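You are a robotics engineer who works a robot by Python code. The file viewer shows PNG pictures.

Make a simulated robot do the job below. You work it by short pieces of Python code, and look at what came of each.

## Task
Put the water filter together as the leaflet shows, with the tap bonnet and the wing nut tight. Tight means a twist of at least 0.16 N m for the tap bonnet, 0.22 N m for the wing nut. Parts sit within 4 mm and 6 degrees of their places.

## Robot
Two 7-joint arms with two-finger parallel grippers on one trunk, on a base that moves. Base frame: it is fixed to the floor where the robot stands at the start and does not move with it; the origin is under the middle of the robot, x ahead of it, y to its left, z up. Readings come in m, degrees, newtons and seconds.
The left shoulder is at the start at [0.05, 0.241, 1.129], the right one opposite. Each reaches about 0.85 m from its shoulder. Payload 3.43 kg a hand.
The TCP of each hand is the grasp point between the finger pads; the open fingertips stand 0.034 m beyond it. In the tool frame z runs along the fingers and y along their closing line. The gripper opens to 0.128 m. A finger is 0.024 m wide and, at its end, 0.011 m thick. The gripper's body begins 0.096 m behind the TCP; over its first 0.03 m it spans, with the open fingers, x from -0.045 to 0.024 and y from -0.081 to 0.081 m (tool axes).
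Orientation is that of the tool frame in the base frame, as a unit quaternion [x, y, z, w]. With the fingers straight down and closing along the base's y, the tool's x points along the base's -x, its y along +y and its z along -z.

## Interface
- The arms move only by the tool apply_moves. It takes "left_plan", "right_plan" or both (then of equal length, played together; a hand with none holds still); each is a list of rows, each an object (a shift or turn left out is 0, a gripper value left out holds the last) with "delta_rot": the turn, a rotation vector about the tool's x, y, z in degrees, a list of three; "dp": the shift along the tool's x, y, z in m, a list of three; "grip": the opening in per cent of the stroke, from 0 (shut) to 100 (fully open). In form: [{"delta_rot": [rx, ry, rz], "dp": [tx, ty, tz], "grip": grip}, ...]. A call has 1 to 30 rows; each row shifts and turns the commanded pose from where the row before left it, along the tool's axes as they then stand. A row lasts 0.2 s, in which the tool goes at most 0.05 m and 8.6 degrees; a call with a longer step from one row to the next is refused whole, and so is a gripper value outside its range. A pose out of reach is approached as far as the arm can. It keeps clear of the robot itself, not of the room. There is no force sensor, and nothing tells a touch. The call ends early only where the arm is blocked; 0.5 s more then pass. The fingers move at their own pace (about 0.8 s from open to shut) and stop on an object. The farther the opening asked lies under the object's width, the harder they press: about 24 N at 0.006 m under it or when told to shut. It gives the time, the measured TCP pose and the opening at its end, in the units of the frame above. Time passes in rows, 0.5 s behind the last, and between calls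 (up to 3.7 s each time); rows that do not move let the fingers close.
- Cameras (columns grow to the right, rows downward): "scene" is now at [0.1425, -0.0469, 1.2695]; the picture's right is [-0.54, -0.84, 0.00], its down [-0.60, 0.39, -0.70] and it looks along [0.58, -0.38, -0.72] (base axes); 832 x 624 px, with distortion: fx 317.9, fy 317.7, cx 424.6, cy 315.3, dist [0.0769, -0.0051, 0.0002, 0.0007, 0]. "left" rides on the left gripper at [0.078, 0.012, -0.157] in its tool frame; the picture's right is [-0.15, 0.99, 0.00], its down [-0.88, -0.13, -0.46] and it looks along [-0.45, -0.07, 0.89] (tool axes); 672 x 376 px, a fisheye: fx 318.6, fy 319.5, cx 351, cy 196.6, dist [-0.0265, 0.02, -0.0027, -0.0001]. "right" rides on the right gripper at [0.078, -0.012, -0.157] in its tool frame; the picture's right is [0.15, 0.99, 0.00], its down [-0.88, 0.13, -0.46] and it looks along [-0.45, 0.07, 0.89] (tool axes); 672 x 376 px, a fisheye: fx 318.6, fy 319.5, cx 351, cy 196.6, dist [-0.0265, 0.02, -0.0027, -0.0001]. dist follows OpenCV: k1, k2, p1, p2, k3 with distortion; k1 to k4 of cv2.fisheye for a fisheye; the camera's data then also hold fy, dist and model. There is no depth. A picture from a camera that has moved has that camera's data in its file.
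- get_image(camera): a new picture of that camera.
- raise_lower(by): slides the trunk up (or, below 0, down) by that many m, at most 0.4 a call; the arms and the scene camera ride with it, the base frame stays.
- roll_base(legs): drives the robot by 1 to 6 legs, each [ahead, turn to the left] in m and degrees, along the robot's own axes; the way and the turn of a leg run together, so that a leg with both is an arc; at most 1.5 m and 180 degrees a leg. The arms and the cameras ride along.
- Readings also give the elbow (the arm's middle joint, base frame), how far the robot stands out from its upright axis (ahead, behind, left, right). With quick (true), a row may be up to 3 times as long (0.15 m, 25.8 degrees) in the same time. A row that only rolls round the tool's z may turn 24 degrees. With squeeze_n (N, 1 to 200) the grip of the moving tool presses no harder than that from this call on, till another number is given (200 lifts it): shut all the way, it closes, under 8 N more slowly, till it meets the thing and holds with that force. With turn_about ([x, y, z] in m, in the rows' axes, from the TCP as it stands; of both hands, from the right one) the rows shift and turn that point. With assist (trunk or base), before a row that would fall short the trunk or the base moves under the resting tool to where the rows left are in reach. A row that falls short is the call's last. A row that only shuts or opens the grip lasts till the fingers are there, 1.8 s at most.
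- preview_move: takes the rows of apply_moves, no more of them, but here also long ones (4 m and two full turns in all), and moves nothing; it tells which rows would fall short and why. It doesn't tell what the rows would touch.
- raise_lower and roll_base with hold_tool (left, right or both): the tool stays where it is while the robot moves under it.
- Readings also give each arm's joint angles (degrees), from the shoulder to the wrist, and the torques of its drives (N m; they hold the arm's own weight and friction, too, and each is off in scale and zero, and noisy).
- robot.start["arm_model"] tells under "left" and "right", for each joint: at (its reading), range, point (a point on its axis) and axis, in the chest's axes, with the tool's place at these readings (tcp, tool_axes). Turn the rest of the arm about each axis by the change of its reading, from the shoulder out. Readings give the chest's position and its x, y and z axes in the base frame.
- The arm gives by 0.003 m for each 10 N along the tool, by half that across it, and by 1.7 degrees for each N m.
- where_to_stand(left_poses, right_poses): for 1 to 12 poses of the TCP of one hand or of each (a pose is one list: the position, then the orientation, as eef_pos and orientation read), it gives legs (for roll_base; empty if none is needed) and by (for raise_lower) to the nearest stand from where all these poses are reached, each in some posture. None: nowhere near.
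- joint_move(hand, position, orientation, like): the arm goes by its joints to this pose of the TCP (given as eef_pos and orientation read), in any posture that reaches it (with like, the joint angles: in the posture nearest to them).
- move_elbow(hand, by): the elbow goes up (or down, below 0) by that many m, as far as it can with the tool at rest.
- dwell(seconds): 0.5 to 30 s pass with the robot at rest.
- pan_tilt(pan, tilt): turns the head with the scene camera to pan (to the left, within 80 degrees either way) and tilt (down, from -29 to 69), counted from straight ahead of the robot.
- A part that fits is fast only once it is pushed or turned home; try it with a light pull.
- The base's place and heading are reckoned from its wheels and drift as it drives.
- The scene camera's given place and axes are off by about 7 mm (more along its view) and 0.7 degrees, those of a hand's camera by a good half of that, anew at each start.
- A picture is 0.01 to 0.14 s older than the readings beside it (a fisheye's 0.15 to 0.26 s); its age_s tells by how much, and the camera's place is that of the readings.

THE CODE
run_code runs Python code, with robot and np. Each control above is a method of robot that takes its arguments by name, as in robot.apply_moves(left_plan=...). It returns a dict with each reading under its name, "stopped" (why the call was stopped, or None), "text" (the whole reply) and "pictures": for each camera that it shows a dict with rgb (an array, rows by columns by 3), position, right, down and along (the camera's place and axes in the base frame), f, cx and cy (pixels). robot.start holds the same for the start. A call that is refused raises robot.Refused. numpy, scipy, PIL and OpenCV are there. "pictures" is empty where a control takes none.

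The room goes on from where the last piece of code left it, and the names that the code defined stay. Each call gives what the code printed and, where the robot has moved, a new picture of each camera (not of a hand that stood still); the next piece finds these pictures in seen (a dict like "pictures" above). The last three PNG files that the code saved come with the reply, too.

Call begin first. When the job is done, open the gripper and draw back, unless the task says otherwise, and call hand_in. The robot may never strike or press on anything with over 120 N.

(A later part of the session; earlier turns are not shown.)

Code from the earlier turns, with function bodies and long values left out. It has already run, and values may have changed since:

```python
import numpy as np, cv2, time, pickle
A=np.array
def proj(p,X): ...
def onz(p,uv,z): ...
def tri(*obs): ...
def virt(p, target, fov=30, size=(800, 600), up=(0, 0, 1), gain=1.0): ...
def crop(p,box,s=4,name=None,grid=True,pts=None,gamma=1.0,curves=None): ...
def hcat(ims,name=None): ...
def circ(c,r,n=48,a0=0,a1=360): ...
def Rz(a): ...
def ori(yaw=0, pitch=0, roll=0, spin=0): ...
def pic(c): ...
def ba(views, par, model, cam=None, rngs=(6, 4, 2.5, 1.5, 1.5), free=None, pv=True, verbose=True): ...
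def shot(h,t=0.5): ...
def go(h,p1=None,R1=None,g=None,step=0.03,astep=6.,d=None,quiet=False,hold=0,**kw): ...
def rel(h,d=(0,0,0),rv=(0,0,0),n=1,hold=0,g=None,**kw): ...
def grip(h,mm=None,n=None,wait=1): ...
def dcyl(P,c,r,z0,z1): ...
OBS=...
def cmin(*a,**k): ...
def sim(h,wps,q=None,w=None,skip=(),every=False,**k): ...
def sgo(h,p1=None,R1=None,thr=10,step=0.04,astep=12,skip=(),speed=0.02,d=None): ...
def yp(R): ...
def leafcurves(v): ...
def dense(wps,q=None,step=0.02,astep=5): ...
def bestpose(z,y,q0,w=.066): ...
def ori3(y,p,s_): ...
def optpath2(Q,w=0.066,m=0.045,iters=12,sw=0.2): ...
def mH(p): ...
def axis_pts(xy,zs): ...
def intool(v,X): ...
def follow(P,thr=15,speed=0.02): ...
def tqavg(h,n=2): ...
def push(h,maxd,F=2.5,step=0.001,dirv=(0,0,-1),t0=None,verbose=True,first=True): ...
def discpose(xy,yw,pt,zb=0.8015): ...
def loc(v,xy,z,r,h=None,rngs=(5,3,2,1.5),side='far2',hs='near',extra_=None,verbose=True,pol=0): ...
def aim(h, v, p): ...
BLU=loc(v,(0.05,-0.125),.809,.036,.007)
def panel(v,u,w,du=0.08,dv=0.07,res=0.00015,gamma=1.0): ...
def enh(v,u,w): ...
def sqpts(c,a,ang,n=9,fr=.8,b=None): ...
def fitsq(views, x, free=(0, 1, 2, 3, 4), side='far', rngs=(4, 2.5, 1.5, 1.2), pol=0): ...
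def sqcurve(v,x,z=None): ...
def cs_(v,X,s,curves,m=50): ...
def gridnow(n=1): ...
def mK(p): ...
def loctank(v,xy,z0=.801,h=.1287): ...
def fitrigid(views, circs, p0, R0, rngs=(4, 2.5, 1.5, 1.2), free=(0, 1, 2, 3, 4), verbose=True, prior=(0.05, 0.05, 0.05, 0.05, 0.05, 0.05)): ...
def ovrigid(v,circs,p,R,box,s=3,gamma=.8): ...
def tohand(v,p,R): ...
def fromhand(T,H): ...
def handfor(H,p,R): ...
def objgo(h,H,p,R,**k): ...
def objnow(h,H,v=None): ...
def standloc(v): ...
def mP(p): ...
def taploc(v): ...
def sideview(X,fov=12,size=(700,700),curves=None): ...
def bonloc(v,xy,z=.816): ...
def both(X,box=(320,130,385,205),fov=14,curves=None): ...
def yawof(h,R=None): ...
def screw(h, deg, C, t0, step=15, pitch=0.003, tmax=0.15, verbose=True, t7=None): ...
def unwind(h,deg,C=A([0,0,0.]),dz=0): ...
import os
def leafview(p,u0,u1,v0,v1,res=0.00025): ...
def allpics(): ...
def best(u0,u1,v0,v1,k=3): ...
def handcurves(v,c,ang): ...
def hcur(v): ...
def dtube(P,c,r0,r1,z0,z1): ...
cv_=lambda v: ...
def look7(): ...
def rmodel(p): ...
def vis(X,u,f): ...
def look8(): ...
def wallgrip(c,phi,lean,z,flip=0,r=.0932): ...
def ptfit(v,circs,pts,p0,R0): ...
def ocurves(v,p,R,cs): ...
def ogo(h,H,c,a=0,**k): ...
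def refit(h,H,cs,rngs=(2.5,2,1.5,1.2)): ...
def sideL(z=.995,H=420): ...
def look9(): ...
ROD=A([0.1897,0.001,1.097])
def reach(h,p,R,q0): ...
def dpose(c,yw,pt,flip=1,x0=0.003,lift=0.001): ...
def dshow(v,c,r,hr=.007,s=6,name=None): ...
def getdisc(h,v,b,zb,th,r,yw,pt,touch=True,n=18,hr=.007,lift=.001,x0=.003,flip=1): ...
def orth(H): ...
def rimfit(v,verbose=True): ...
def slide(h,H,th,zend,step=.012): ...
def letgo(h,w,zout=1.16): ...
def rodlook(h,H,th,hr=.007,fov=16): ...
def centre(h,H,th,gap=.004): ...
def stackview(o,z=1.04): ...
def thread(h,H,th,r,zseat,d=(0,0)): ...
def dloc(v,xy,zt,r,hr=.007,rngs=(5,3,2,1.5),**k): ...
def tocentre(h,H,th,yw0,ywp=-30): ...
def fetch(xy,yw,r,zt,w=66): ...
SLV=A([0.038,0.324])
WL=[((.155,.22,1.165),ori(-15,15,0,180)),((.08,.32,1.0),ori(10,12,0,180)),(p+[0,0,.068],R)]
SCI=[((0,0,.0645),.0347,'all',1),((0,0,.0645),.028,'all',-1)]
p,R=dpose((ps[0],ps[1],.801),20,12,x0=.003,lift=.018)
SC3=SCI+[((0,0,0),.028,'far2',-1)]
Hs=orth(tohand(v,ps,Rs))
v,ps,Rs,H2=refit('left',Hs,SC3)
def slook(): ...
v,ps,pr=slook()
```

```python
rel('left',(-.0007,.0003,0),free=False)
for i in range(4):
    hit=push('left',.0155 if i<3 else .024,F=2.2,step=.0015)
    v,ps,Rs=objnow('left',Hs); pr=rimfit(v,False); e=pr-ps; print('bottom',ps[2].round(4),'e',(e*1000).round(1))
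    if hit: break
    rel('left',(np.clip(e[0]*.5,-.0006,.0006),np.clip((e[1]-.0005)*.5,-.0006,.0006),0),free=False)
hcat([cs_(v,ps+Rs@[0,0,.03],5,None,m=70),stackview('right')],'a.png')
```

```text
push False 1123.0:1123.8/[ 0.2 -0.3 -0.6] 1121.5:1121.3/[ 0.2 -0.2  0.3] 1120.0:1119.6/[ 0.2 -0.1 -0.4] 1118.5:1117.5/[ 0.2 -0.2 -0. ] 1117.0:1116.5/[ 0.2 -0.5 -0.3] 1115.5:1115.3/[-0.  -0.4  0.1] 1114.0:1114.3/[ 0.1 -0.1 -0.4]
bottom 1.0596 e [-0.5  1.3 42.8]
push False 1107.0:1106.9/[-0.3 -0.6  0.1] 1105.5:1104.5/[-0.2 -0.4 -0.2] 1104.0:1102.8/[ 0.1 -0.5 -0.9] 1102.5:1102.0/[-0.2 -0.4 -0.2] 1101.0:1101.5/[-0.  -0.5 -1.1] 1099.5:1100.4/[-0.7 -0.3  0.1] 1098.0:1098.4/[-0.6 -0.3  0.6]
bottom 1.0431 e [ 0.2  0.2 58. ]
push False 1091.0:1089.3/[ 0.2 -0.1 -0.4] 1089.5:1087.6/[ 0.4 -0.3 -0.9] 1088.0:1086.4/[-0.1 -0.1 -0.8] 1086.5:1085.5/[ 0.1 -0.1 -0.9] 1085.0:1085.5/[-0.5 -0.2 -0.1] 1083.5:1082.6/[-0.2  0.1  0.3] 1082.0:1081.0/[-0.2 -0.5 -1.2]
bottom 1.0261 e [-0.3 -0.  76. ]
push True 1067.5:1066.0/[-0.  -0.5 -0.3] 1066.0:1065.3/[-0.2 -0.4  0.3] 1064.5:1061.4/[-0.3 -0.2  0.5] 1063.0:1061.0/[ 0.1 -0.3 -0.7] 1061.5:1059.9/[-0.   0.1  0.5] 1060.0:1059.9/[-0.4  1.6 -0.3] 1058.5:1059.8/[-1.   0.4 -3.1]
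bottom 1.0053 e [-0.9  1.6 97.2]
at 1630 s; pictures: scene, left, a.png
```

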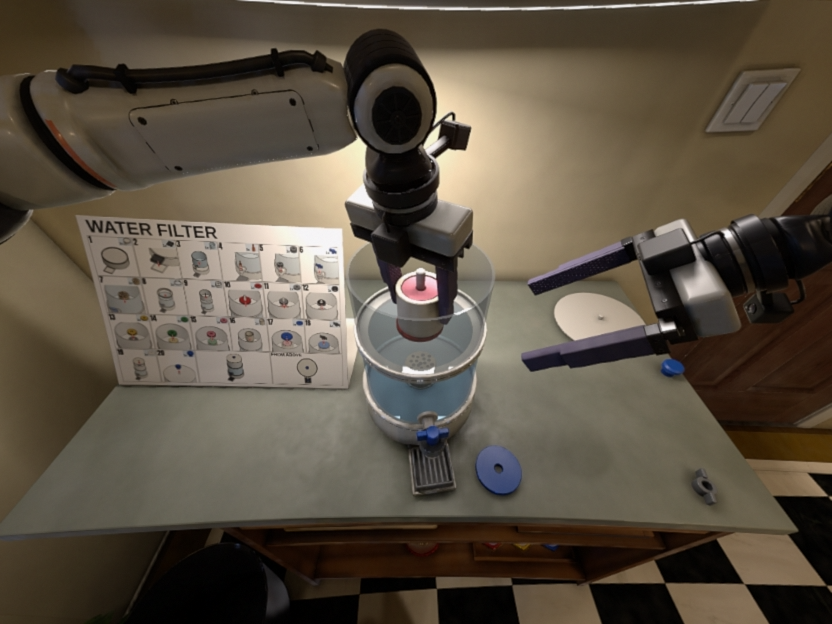

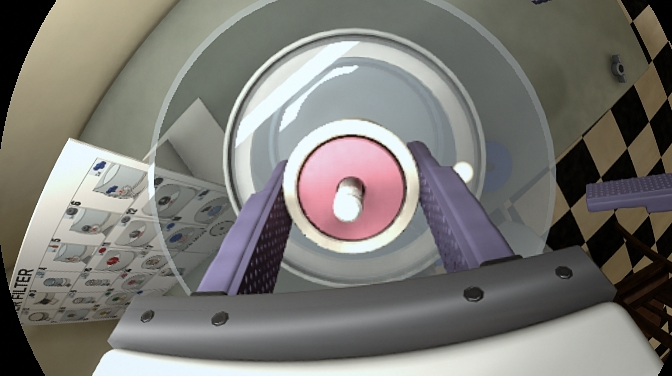

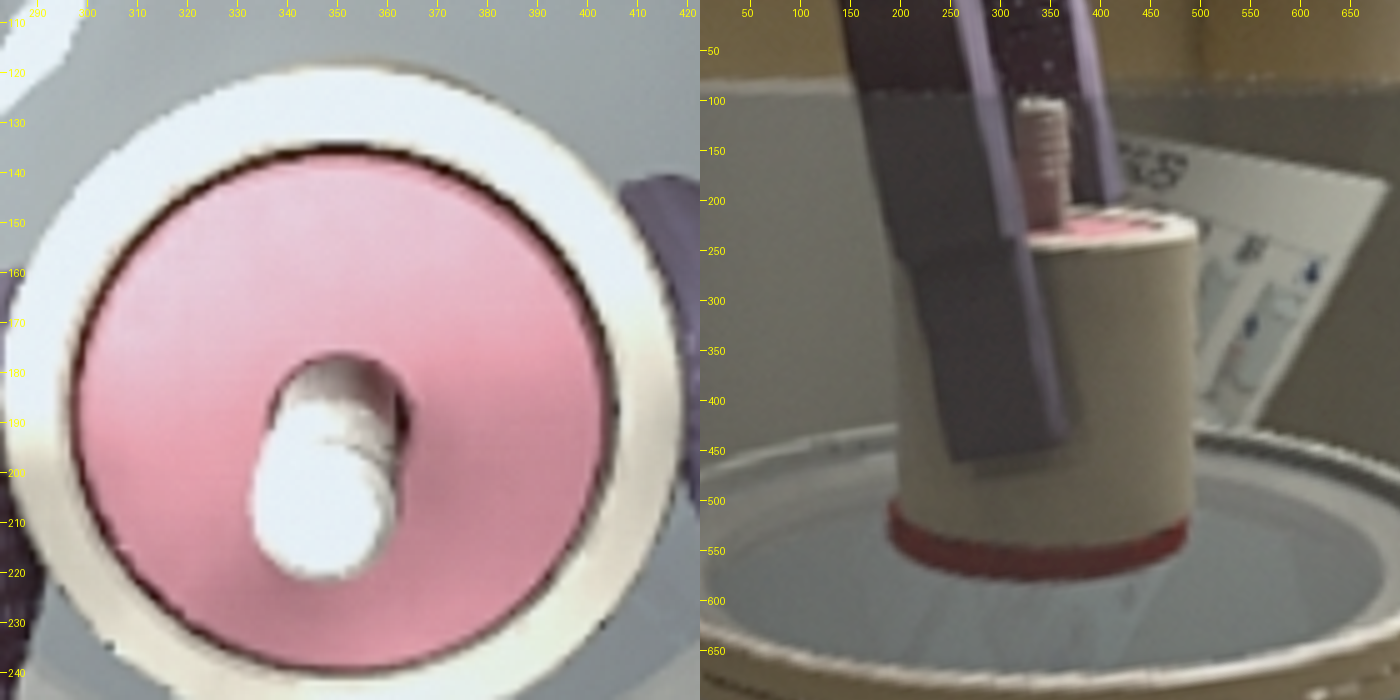

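```python
letgo('left',82)
OBS['cart']=lambda P:dcyl(P,ROD,.0355,.99,1.071)
WL=[((.15,.22,1.16),ori(-20,15,0,180)),((.14,.24,1.12),ori(-130,0)),((.14,.22,1.10),ori(-74,20)),((0.14,0.165,1.072),ori(-74,50))]
sim('left',WL)
for a,b in WL: sgo('left',a,b,speed=.03)
grip('left',128)
p,R=dpose((BLU[0],BLU[1],.801),20,15)
WR=[((.13,-.23,1.08),ori(74,20)),((.10,-.25,1.04),ori(130,0)),((.07,-.22,.97),ori(190,0)),(p+[0,0,.05],R)]
q=sim('right',WR); print(cmin('right',reach('right',p,R,q)[0],w=.088))
stackview('left').save('a.png')
```

```text
left width 0.0824
left at [0.1831 0.0041 1.159 ] min (25, 'tank', 57) end (42, 'tank', 58) q [ 108   14  -80   86   99  -97 -137] el [0.05 0.3  1.31]
sim [0.15 0.22 1.16] min (22, 'tank', 58) end (78, 'tank', 58) err 0 [ 108.   53.  -77.  111.  101. -100. -140.] el [-0.05  0.48  1.27]
sim [0.14 0.24 1.12] min (74, 'shelf', 47) end (83, 'shelf', 47) err 0 [ 108.   50.  -85.  103.  106. -105.  -74.] el [-0.04  0.47  1.27]
sim [0.14 0.22 1.1 ] min (89, 'shelf', 47) end (109, 'tank', 53) err 0 [104.  62. -85. 110. 110. -85. -23.] el [-0.08  0.51  1.25]
sim [0.14  0.165 1.072] min (50, 'tank', 58) end (50, 'tank', 58) err 0 [ 87.  74. -84. 119. 120. -51. -39.] el [-0.14  0.54  1.2 ]
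left at [0.1499 0.2189 1.159 ] min (22, 'tank', 53) end (77, 'tank', 58) q [ 107   53  -76  111  100 -100 -140] el [-0.05  0.48  1.27]
left at [0.1409 0.2416 1.1207] min (74, 'shelf', 47) end (83, 'shelf', 47) q [ 107   51  -84  104  105 -105  -74] el [-0.04  0.47  1.27]
left at [0.1417 0.2204 1.0995] min (97, 'shelf', 47) end (108, 'tank', 53) q [101  62 -83 110 110 -86 -23] el [-0.08  0.51  1.24]
left at [0.1417 0.164  1.0733] min (51, 'tank', 58) end (51, 'tank', 58) q [ 85  74 -82 118 120 -52 -39] el [-0.13  0.53  1.21]
left width 0.1277
sim [ 0.13 -0.23  1.08] min (75, 'tank', 53) end (131, 'tank', 58) err 0 [ 96.  66. -79. 114. 107. -85. -24.] el [-0.1  -0.51  1.23]
sim [ 0.1  -0.25  1.04] min (98, 'tank', 52) end (98, 'tank', 52) err 0 [ 95.  59. -83. 118.  98. -99. -70.] el [-0.07 -0.5   1.23]
sim [ 0.07 -0.22  0.97] min (73, 'ring', 52) end (86, 'ring', 51) err 0 [  87.   58.  -87.  126.   89.  -91. -122.] el [-0.06 -0.49  1.2 ]
sim [ 0.044 -0.127  0.887] min (14, 'tap', 53) end (14, 'tap', 53) err 0 [  75.   46.  -98.  136.   55.  -81. -106.] el [-0.02 -0.45  1.15]
{'tank': (40, 47), 'tap': (33, 52), 'ring': (38, 47), 'floor': (43, 47)}
at 1654 s; pictures: scene, left, a.png
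```

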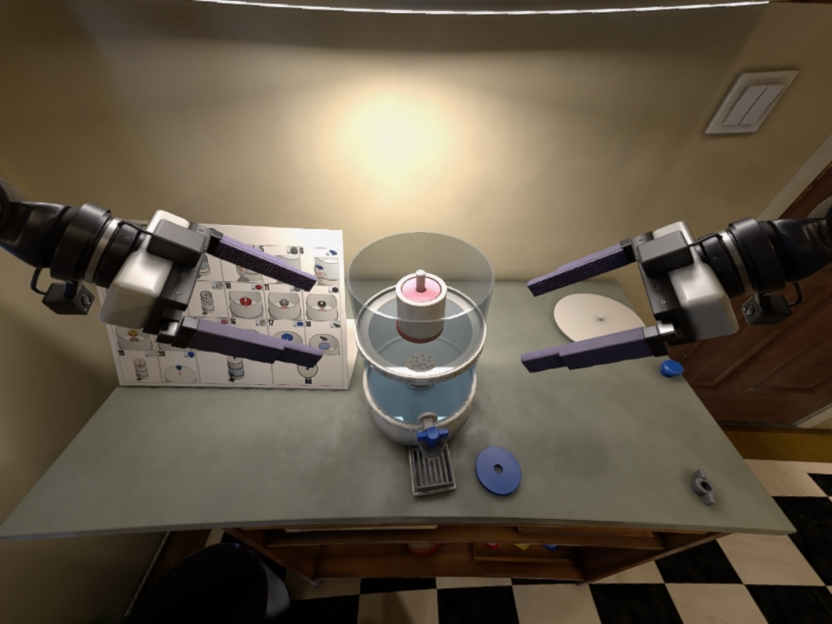

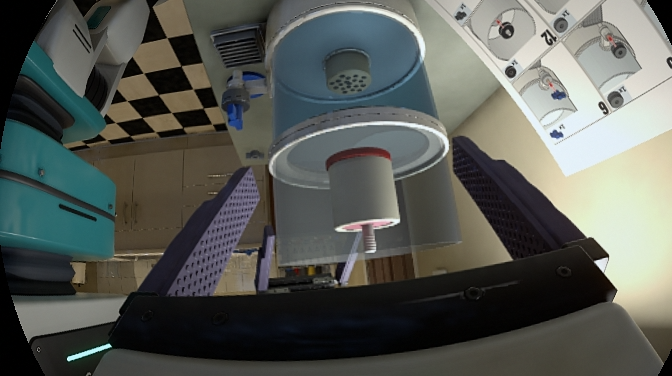

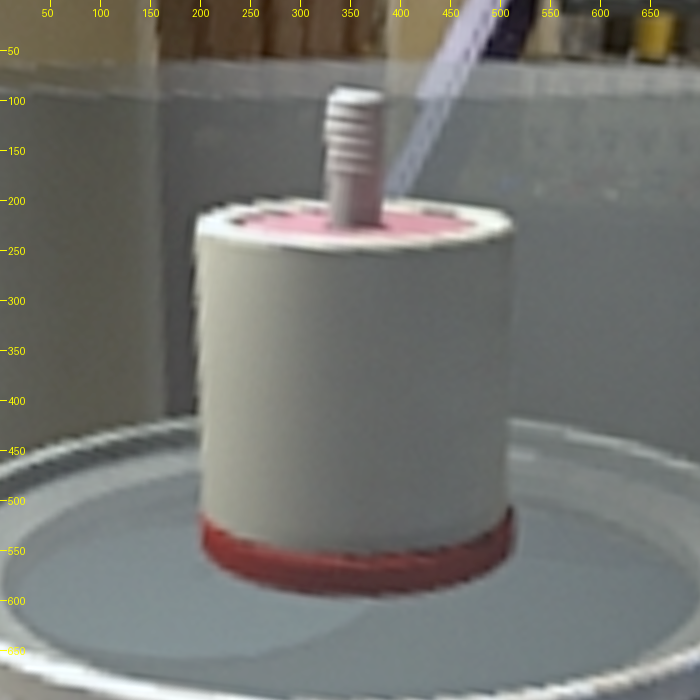

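```python
grip('right',86)
for a,b in WR: sgo('right',a,b,speed=.03)
v=shot('right'); b=dloc(v,BLU,.809,.0355)
Hd=getdisc('right',v,b,.801,.008,.0355,20,15)
os.rename('a.png','b.png')
W=[handfor(Hd,c,Rz(a)) for c,a in[((.05,-.16,.90),0),((.08,-.22,1.0),0),((.12,-.20,1.135),5),((ROD[0],ROD[1],1.135),10),((ROD[0],ROD[1],1.12),10)]]
sim('right',W)
for a,b in W: sgo('right',a,b,speed=.025,thr=5)
v,cb,pr=centre('right',Hd,.008)
```

```text
right width 0.0859
right at [ 0.13   -0.2309  1.0801] min (78, 'tank', 58) end (125, 'tank', 58) q [ 95  66 -78 114 107 -86 -24] el [-0.1  -0.52  1.23]
right at [ 0.0999 -0.249   1.0402] min (111, 'tank', 17) end (111, 'tank', 17) q [  94   59  -81  118   97 -100  -70] el [-0.06 -0.5   1.22]
right at [ 0.0692 -0.2206  0.9702] min (89, 'tank', 19) end (89, 'tank', 47) q [  84   58  -84  126   88  -93 -122] el [-0.06 -0.49  1.19]
right at [ 0.0441 -0.1263  0.8872] min (29, 'tap', 52) end (29, 'tap', 52) q [  74   45  -95  137   56  -83 -106] el [-0.02 -0.44  1.14]
loc [  48.7 -126.7] shift [ 0.1 -1.4] n 95 res 0.30
right at [ 0.0446 -0.1275  0.8492] err [-0.   0.1  0.2] [-0.1 -0.1 -0.2] w 0.0859 q [  69   45  -99  134   48  -80 -106]
loc [  48.6 -127.1] shift [-0.1 -0.4] n 95 res 0.31
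push True 838.8:838.7/[ 0.  -0.  -0.2] 837.8:838.1/[-0.3 -0.3  0.4] 836.8:837.0/[ 0.1  0.4 -0.6] 835.8:836.7/[-0.2  0.   0.2] 834.8:836.6/[ 1.3  0.1 -1.5] 833.8:836.5/[ 0.6  1.8 -3.4]
touch z 0.8365000000000001 nominal 0.8359813808087695 F -3.3546203793175664
right width 0.0679
loc [  47.8 -128.1] shift [-0.8 -1. ] n 75 res 0.33
in tool [-1.7 -0.  26.7]
right at [ 0.0445 -0.125   0.8626] err [0.3 2.  1.7] [0.  0.1 0.1] w 0.0679 q [  71   45  -97  135   51  -80 -107]
sim [ 0.045 -0.162  0.926] min (44, 'tank', 47) end (64, 'tank', 47) err 0 [  79.   55.  -91.  141.   64.  -83. -112.] el [-0.05 -0.48  1.17]
sim [ 0.075 -0.222  1.026] min (70, 'tank', 47) end (109, 'ring', 53) err 0 [  92.   66.  -80.  136.   88.  -88. -130.] el [-0.1  -0.52  1.21]
sim [ 0.115 -0.202  1.161] min (85, 'tank', 53) end (86, 'tank', 53) err 0 [ 106.   54.  -72.  117.  104. -102. -139.] el [-0.05 -0.48  1.27]
sim [ 0.185 -0.003  1.161] min (24, 'tank', 53) end (40, 'rod', 53) err 0 [ 107.   16.  -78.   88.   96.  -96. -136.] el [ 0.05 -0.31  1.3 ]
sim [ 0.185 -0.003  1.146] min (30, 'rod', 53) end (30, 'rod', 53) err 0 [ 106.   17.  -79.   90.   95.  -95. -135.] el [ 0.05 -0.31  1.29]
right at [ 0.0451 -0.1634  0.9247] min (51, 'tank', 47) end (64, 'tank', 47) q [  78   55  -91  141   64  -83 -113] el [-0.05 -0.48  1.16]
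right at [ 0.075  -0.2219  1.0283] min (76, 'tank', 47) end (110, 'ring', 53) q [  91   66  -79  136   87  -88 -130] el [-0.1  -0.52  1.21]
right at [ 0.118  -0.2038  1.1621] min (86, 'tank', 53) end (87, 'tank', 53) q [ 106   53  -71  116  103 -102 -139] el [-0.05 -0.48  1.26]
right at [ 0.1868 -0.0035  1.1605] min (22, 'tank', 58) end (40, 'rod', 53) q [ 106   16  -77   88   95  -96 -136] el [ 0.05 -0.31  1.3 ]
right at [ 0.1877 -0.0019  1.1479] min (30, 'rod', 58) end (30, 'rod', 58) q [ 105   16  -78   90   94  -96 -135] el [ 0.05 -0.31  1.29]
e [-2.7  2.1 -8.8] e [0.8 0.1 0.3] e [0.8 0.1 0.3] e [-0.2  0.1  0.4] rim - underside [-0.2  0.1 -0.6]
at 1704 s; pictures: scene, right, b.png, a.png
```

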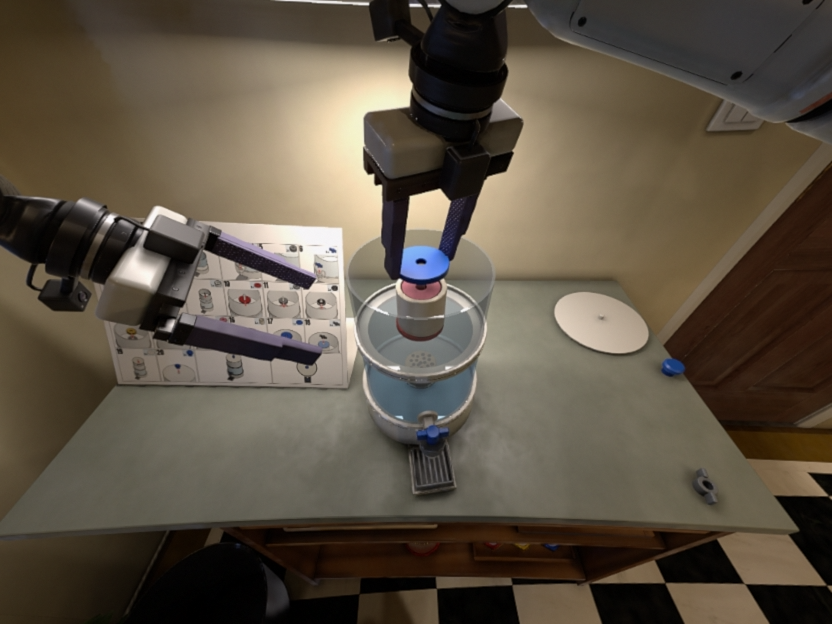

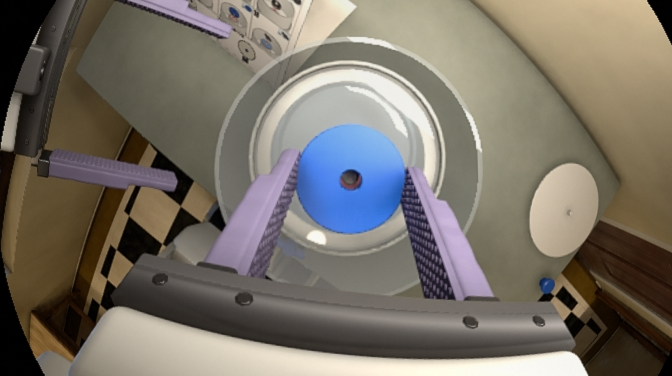

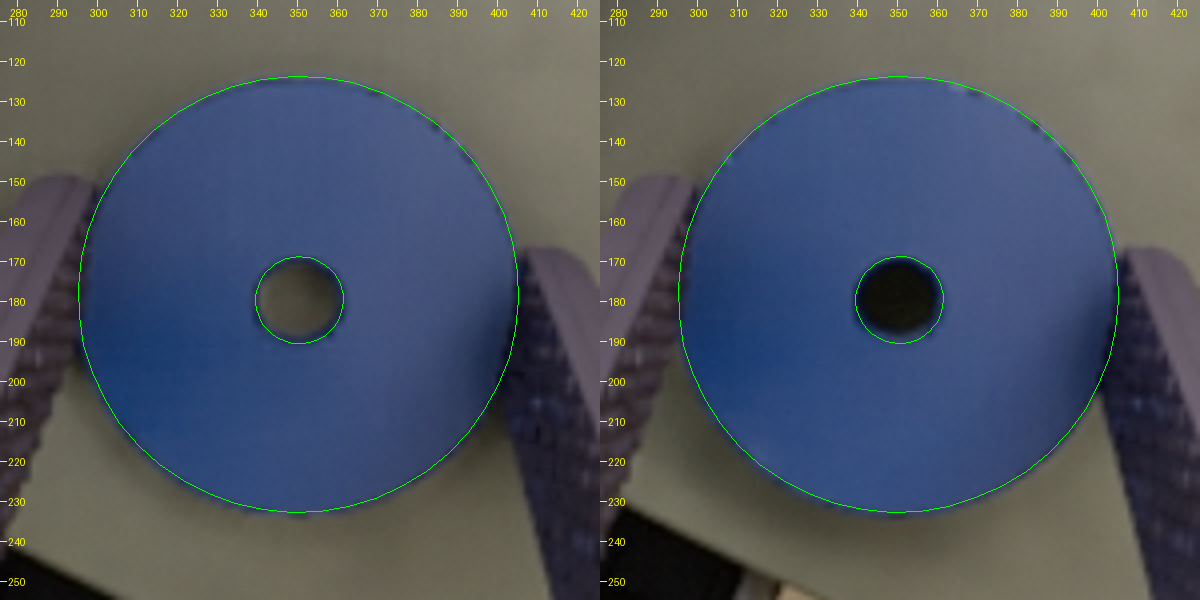

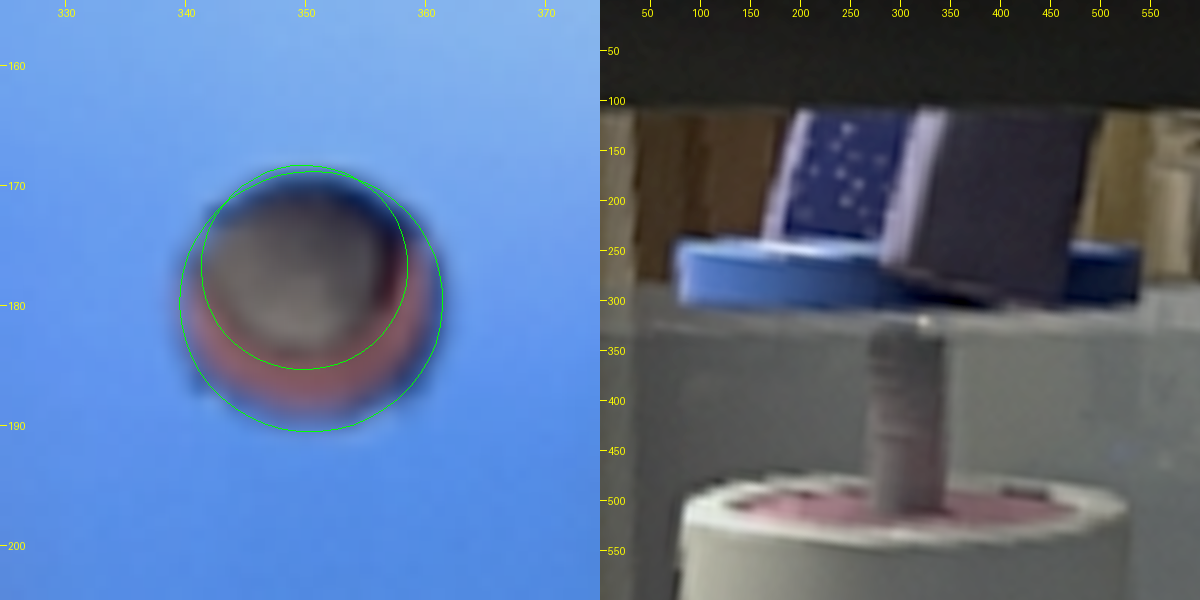

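```python
ok=thread('right',Hd,.008,.0355,1.070,d=(.0001,.0002))
```

```text
push False 1131.9:1131.4/[-0.5 -2.  -0. ] 1130.9:1131.4/[-1.1 -3.3 -1.4] 1129.9:1127.6/[-0.5 -1.4 -0.2] 1128.9:1127.9/[-0.7 -0.7  0. ] 1127.9:1127.4/[-0.2  0.2 -0.6] 1126.9:1125.5/[ 0.2  0.2 -0.3] 1125.9:1125.4/[-0.7 -1.7  0.3]
z 1091.5 e [-0.4  0.3] df [ 0.3  1.8 -0.2] | z 1078.3 e [-0.4  0.3] df [-1.6 -0.4 -1.7] | 
push True 1109.6:1108.1/[ 0.3  1.4 -0.4] 1108.6:1107.8/[ 0.2  1.4 -0. ] 1107.6:1105.7/[1.2 0.1 0.7] 1106.6:1105.6/[1.9 1.  0.3] 1105.6:1105.6/[ 1.8  1.4 -1.1] 1104.6:1105.5/[ 2.3  3.4 -2.7]
underside [0.1872 0.0005 1.0704] seat 1.07 (1, 'cart', 58)
at 1720 s; pictures: scene, right, a.png
```

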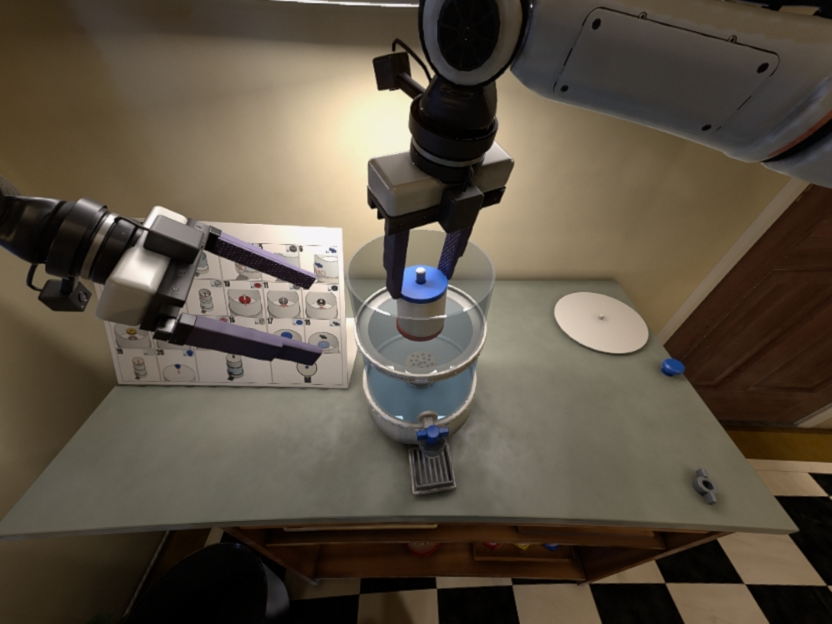

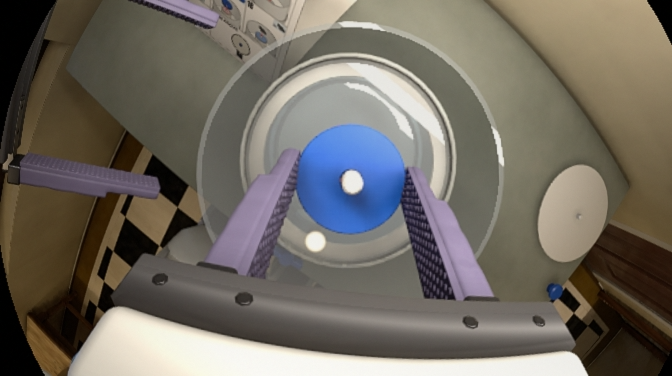

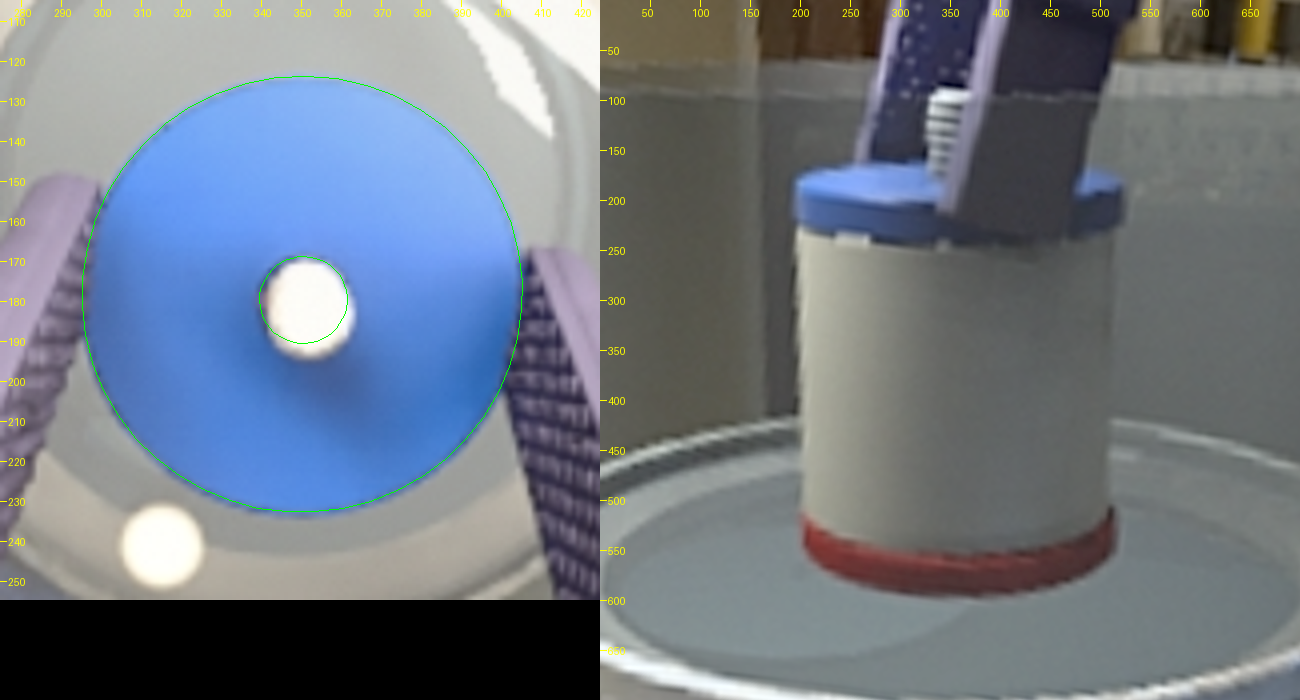

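```python
del OBS['cart']
letgo('right',82)
OBS['cart']=lambda P:dcyl(P,ROD,.0355,.99,1.079)
NUT=A([0.0347,-0.4319,.818])
WR=[((.15,-.22,1.16),ori(20,15,0,180)),((.12,-.30,1.08),ori(120,0)),((.07,-.40,.98),ori(60,0)),((NUT[0],NUT[1],.875),ori(60,0))]
sim('right',WR)
for a,b in WR: sgo('right',a,b,speed=.03)
n1=shot('right')
sgo('right',(NUT[0],NUT[1],.875),ori(-12,0)); grip('right',45)
v=shot('right'); n2=v
hcat([cs_(n1,NUT,9,None,m=45),cs_(n2,NUT,9,None,m=45)],'a.png')
```

```text
right width 0.0819
right at [ 0.1831 -0.0002  1.1602] min (30, 'rod', 58) end (41, 'rod', 58) q [ 107   16  -78   89   96  -96 -135] el [ 0.05 -0.3   1.29]
sim [ 0.15 -0.22  1.16] min (22, 'tank', 53) end (82, 'tank', 53) err 0 [ 106.   53.  -74.  110.  100. -102. -140.] el [-0.05 -0.48  1.27]
sim [ 0.12 -0.3   1.08] min (84, 'tank', 53) end (128, 'shelf', 47) err 0 [ 102.   63.  -83.  110.  101. -104.  -71.] el [-0.09 -0.51  1.24]
sim [ 0.07 -0.4   0.98] min (137, 'shelf', 9) end (207, 'shelf', 9) err 0 [ 92.  84. -91. 117.  91. -92. -27.] el [-0.19 -0.55  1.21]
sim [ 0.035 -0.432  0.875] min (221, 'shelf', 9) end (295, 'shelf', 9) err 0 [  82.   91. -100.  118.   81.  -73.  -32.] el [-0.23 -0.55  1.2 ]
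right at [ 0.1524 -0.2173  1.1623] min (21, 'tank', 58) end (81, 'tank', 53) q [ 105   53  -73  110  100 -102 -140] el [-0.04 -0.47  1.27]
right at [ 0.1196 -0.2996  1.0806] min (85, 'tank', 53) end (128, 'shelf', 47) q [ 102   63  -84  110  101 -103  -71] el [-0.09 -0.51  1.24]
right at [ 0.0707 -0.4016  0.9798] min (142, 'shelf', 9) end (205, 'shelf', 9) q [ 91  84 -89 117  91 -92 -27] el [-0.2  -0.55  1.21]
right at [ 0.0331 -0.4317  0.8767] min (232, 'shelf', 9) end (295, 'shelf', 9) q [ 78  91 -97 118  81 -73 -32] el [-0.23 -0.55  1.2 ]
right at [ 0.0351 -0.4313  0.8745] min (290, 'ring', 37) end (290, 'ring', 37) q [ 74  91 -93 118  81 -73  40] el [-0.23 -0.55  1.2 ]
right width 0.0467
at 1752 s; pictures: scene, right, a.png
```

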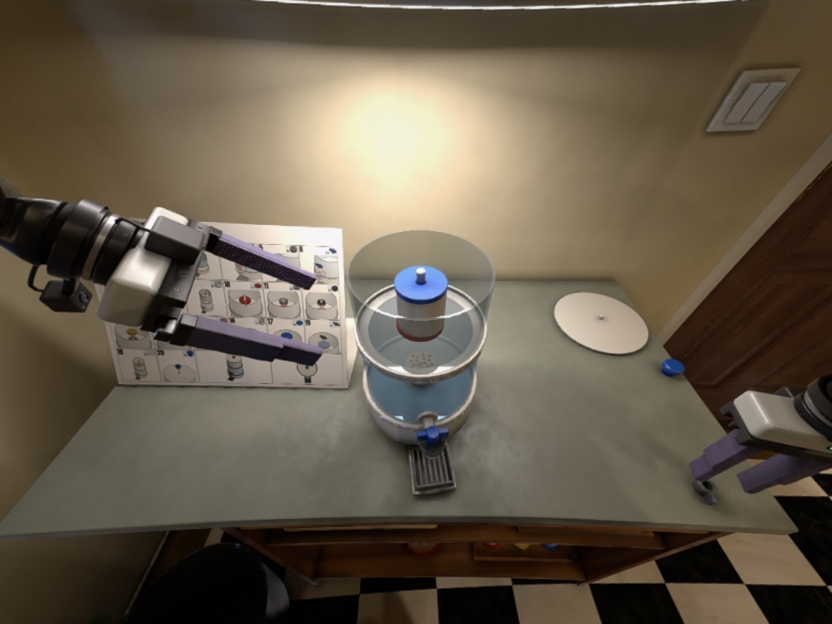

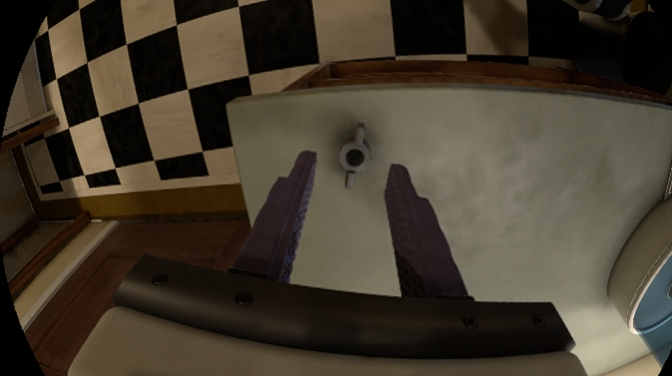

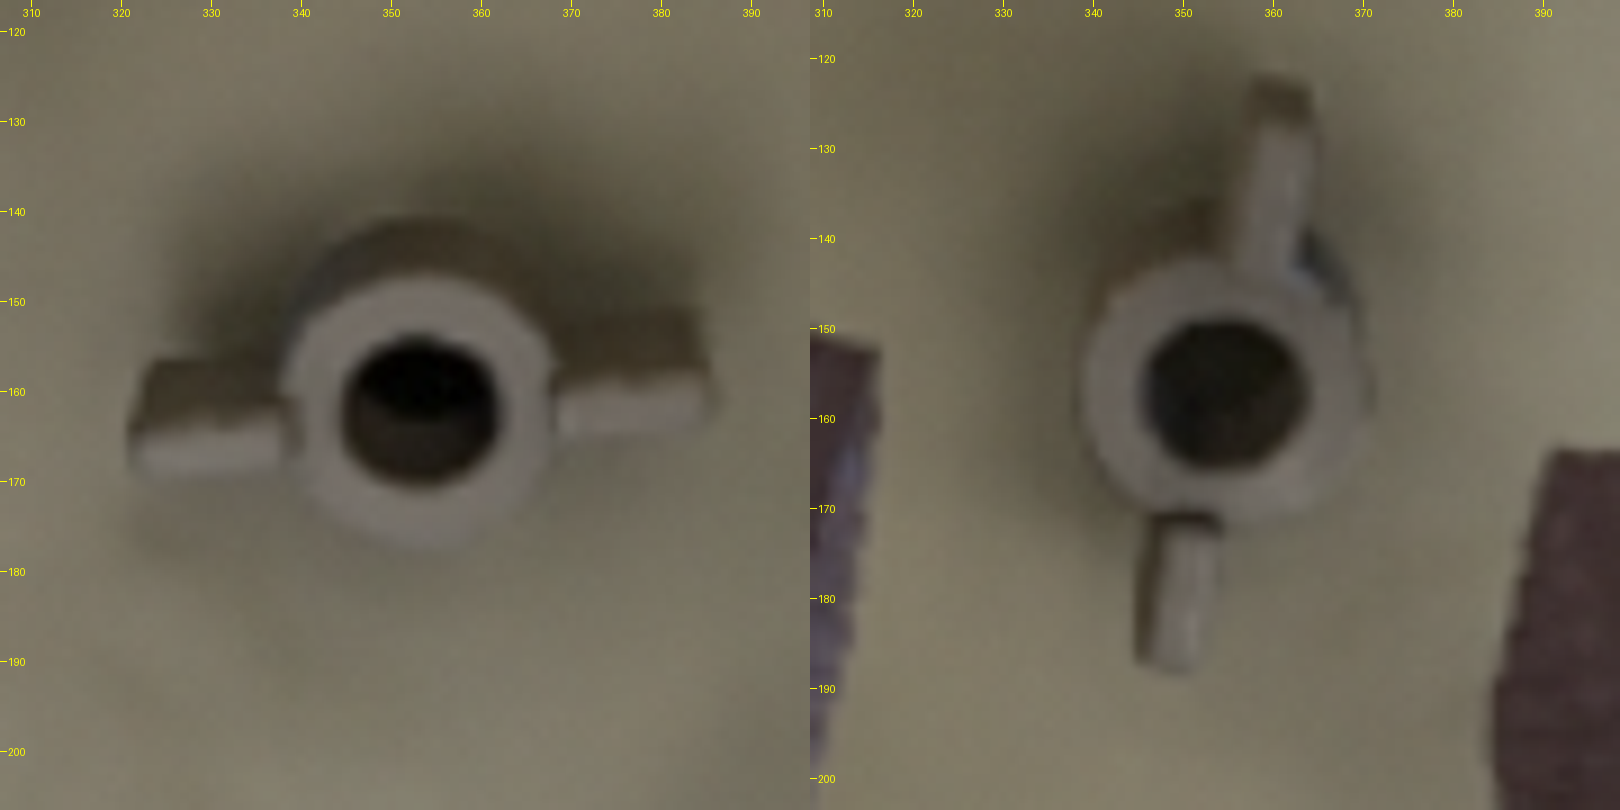

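```python
X,e=tri((n1,(353.2,162.3)),(n2,(354.8,157.4))); print('hub top',X,e)
Xa,e=tri((n1,(321.2,167.3)),(n2,(349.5,188.3))); print(Xa,e)
Xb,e=tri((n1,(385.5,161.0)),(n2,(361.3,127.5))); print(Xb,e,np.linalg.norm(Xa-Xb),np.degrees(np.arctan2(*(Xa-Xb)[1::-1])))
def nmodel(p): return [((p['x'],p['y'],p['z']),p['h'],'all',-1)]
par,_,vv=ba([n1,n2],dict(x=X[0],y=X[1],z=X[2],h=.0063),nmodel,rngs=(2,1.5,1.2))
print('hub r',np.linalg.norm(onz(n2,(338.3,157),X[2])-onz(n2,(371,158),X[2]))/2, 'foot',np.linalg.norm(onz(n1,(353,140.5),.801)[:2]-X[:2]))
```

```text
hub top [ 0.0336 -0.4312  0.8188] [0.1, 0.1]
[ 0.0564 -0.4365  0.8211] [0.4, 0.4]
[ 0.0111 -0.4255  0.822 ] [0.4, 0.4] 0.04670902818422186 -13.742641522979127
x=33.6(0.6) y=-431.3(0.5) z=819.0(1.9) h=6.5(0.1)
resid {0: (48, 0.09)}
hub r 0.011709978332088103 foot 0.010959318089339627
at 1752 s; pictures: none, as the robot has not moved
```

```python
NC=[((0,0,0),.0065,'all',-1)]
c=loc(v,X[:2],.818,.0065,side='all',pol=-1,rngs=(2,1.5)); grip('right',38)
go('right',aim('right',v,(c[0],c[1],.850)),ori(-13.7),step=.008,hold=1)
v=shot('right'); c=loc(v,c,.818,.0065,side='all',pol=-1,rngs=(3,2,1.5))
go('right',aim('right',v,(c[0],c[1],.8385)),step=.004,hold=1,free=False)
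grip('right',0,n=20)
v=shot('right'); c=loc(v,c,.818,.0065,side='all',pol=-1,rngs=(3,2,1.5)); Hn=orth(tohand(v,A([c[0],c[1],.818]),np.eye(3))); print(Hn[0]*1000)
ncur=lambda v,c:[proj(v,circ(c,.0065)),proj(v,circ(c,.0113)),proj(v,circ(c-[0,0,.017],.0113))]
im=cs_(v,A([c[0],c[1],.818]),7,ncur(v,A([c[0],c[1],.818])),m=45)
go('right',d=(0,0,.03),step=.006,hold=1)
v,c,Rr=objnow('right',Hn); hcat([im,cs_(v,c,7,ncur(v,c),m=45)],'b.png')
W=[handfor(Hn,c,Rz(a)) for c,a in[((.07,-.40,.96),30),((.14,-.21,1.138),80),((ROD[0],ROD[1],1.138),113.7),((ROD[0],ROD[1],1.125),113.7)]]
q=sim('right',W)
sim('right',[handfor(Hn,(ROD[0],ROD[1],1.11),Rz(a)) for a in(60,0,-66.3)],q=q,skip=('rod',))
```

```text
loc [  33.9 -431.4] shift [ 0.3 -0.2] n 24 res 0.13
right width 0.0376
right at [ 0.0321 -0.43    0.8498] err [-0.5 -0.6 -0.6] [0.1 0.  0.1] w 0.0376 q [ 71  89 -95 117  79 -69  43]
loc [  33.3 -430.4] shift [-0.6  1. ] n 24 res 0.19
right at [ 0.0322 -0.4292  0.8386] err [-0.3  0.2 -0.8] [-0.  -0.   0.1] w 0.0376 q [ 70  88 -96 116  78 -67  43]
right width 0.023
loc [  33.8 -431.1] shift [ 0.5 -0.7] n 24 res 0.32
[-0.2081 -0.1405 20.3384]
right at [ 0.0331 -0.4293  0.8687] err [ 0.6  0.1 -0.7] [-0.  -0.1  0.1] w 0.023 q [ 72  91 -93 118  80 -72  43]
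sim [ 0.07 -0.4   0.98] min (208, 'shelf', 9) end (208, 'shelf', 9) err 0 [ 84.  85. -82. 118.  90. -92.  17.] el [-0.19 -0.55  1.21]
sim [ 0.14  -0.21   1.158] min (96, 'shelf', 18) end (96, 'shelf', 18) err 0 [ 105.   44.  -75.   99.  106. -113.   -6.] el [-0.01 -0.44  1.27]
sim [ 0.19  -0.     1.158] min (21, 'tank', 53) end (27, 'rod', 53) err 0 [ 104.    5.  -75.   68.   98. -110.  -34.] el [ 0.06 -0.25  1.29]
sim [ 0.19  -0.     1.145] min (14, 'rod', 53) end (14, 'rod', 53) err 0 [ 103.    6.  -75.   70.   97. -109.  -33.] el [ 0.06 -0.25  1.28]
sim [ 0.19 -0.    1.13] min (16, 'cart', 53) end (16, 'cart', 53) err 0 [ 102.    7.  -77.   72.   97. -107.   21.] el [ 0.06 -0.26  1.28]
sim [0.19 0.   1.13] min (16, 'cart', 53) end (16, 'cart', 53) err 0 [ 103.    7.  -79.   72.   99. -106.   81.] el [ 0.06 -0.26  1.28]
sim [0.19 0.   1.13] min (16, 'cart', 53) end (16, 'cart', 53) err 0 [ 105.    7.  -82.   72.  101. -104.  147.] el [ 0.06 -0.26  1.29]
at 1759 s; pictures: scene, right, b.png
```

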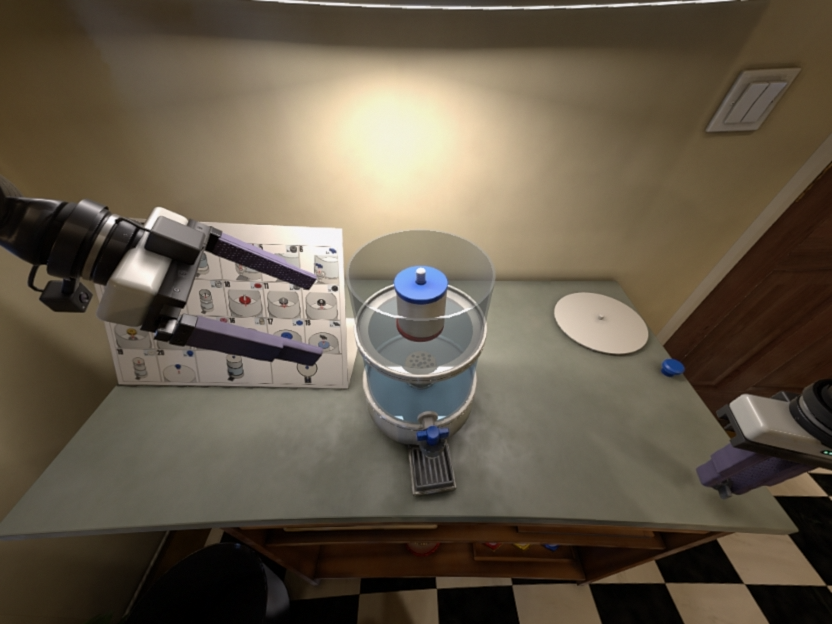

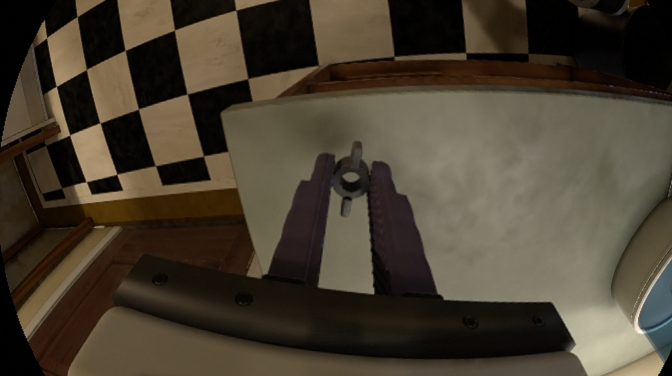

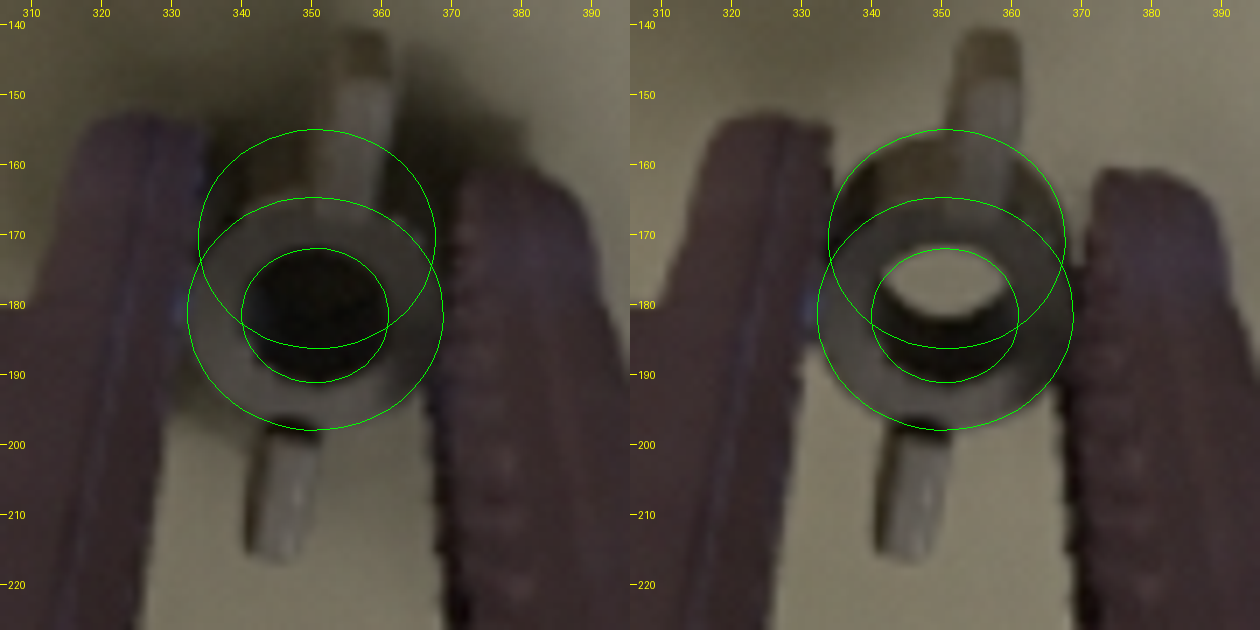

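```python
pa,Ra=handfor(Hn,(.07,-.40,.96),Rz(20)); sgo('right',pa,Ra,speed=.025)
sgo('right',(.14,-.21,1.158),ori(20,10),speed=.025)
pa,Ra=handfor(Hn,(ROD[0],ROD[1],1.138),Rz(25)); sgo('right',pa,Ra,speed=.02,thr=5)
pa,Ra=handfor(Hn,(ROD[0],ROD[1],1.127),Rz(25)); sgo('right',pa,Ra,speed=.01,thr=5)
def nlook():
    v,c,Rr=objnow('right',Hn); cb=c-Rr[:,2]*.017; pr=rimfit(v,False)
    pc=loc(v,ROD[:2],1.078,.0355,side='far2',rngs=(4,2.5,1.5),verbose=False)
    vo=pic('left'); q=virt(vo,ROD+[0,0,.003],12,(600,600))
    im=crop(v,np.r_[proj(v,cb)-30,proj(v,cb)+30],10,curves=[proj(v,circ(cb,.0065)),proj(v,circ((cb[0],cb[1],pr[2]-.003),.0058))],gamma=.8)
    hcat([im,crop(q,(0,0,600,600),1,gamma=.8)],'a.png'); print('rim - underside',((pr-cb)*1000).round(1),'cap',((pc-cb[:2])*1000).round(1),'axis',np.degrees(Rr[:2,2]).round(2)); return v,cb,pr
v,cb,pr=nlook()
```

```text
right at [ 0.0704 -0.3995  0.9816] min (207, 'shelf', 9) end (207, 'shelf', 9) q [ 82  85 -79 118  91 -93  26] el [-0.19 -0.55  1.2 ]
right at [ 0.1383 -0.2093  1.1591] min (96, 'tank', 58) end (96, 'tank', 58) q [ 105   50  -74  109  102 -105   43] el [-0.03 -0.46  1.27]
right at [ 0.1886 -0.0007  1.1572] min (21, 'tank', 53) end (25, 'rod', 53) q [ 110    6  -85   69  106 -104   54] el [ 0.05 -0.25  1.32]
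right at [0.1891 0.0008 1.1462] min (14, 'rod', 53) end (14, 'rod', 53) q [ 109    7  -85   70  106 -103   54] el [ 0.05 -0.26  1.31]
rim - underside [-1.6  2.4 -7. ] cap [-0.   2.6] axis [-0.1  -0.28]
at 1775 s; pictures: scene, right, a.png
```

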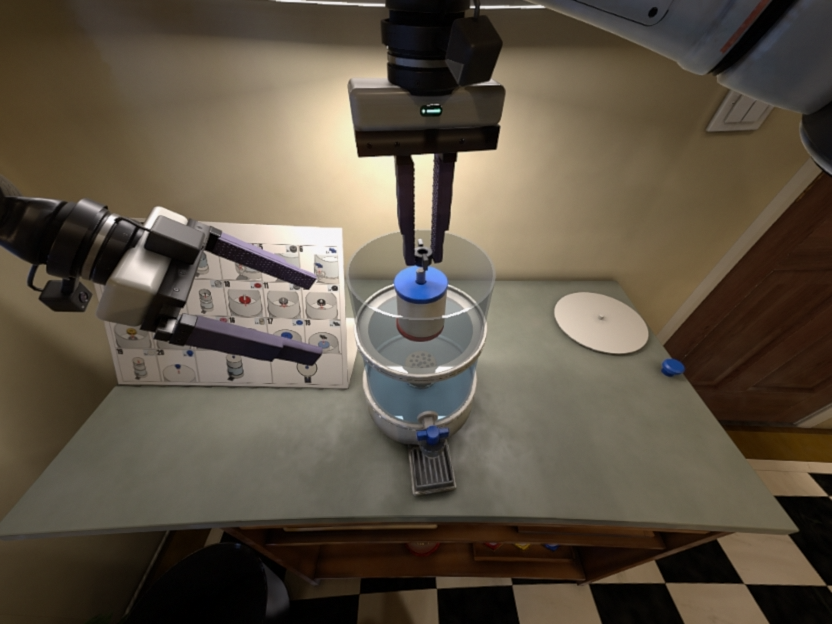

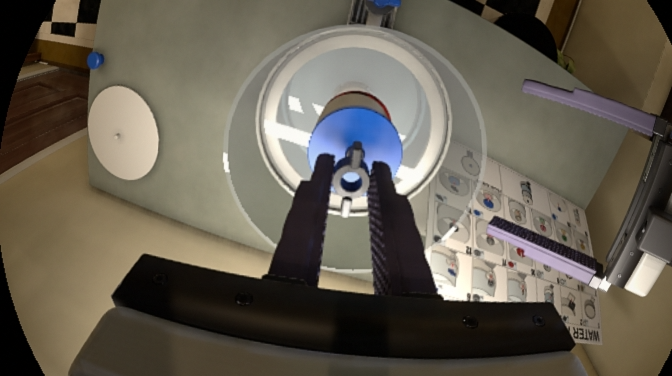

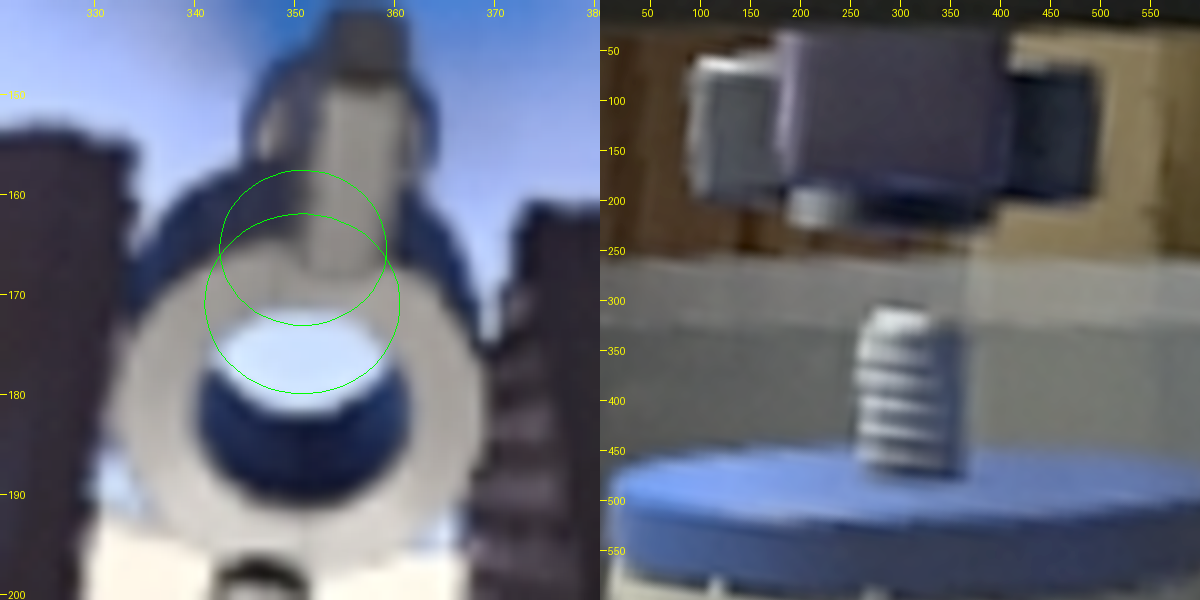

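```python
rel('right',(-.0023,.0019,-.0062),n=3,hold=1,free=False)
v,cb,pr=nlook()
```

```text
rim - underside [ 1.1 -1.1 -0.7] cap [ 1.5 -0.8] axis [ 0.   -0.18]
at 1777 s; pictures: scene, right, a.png
```

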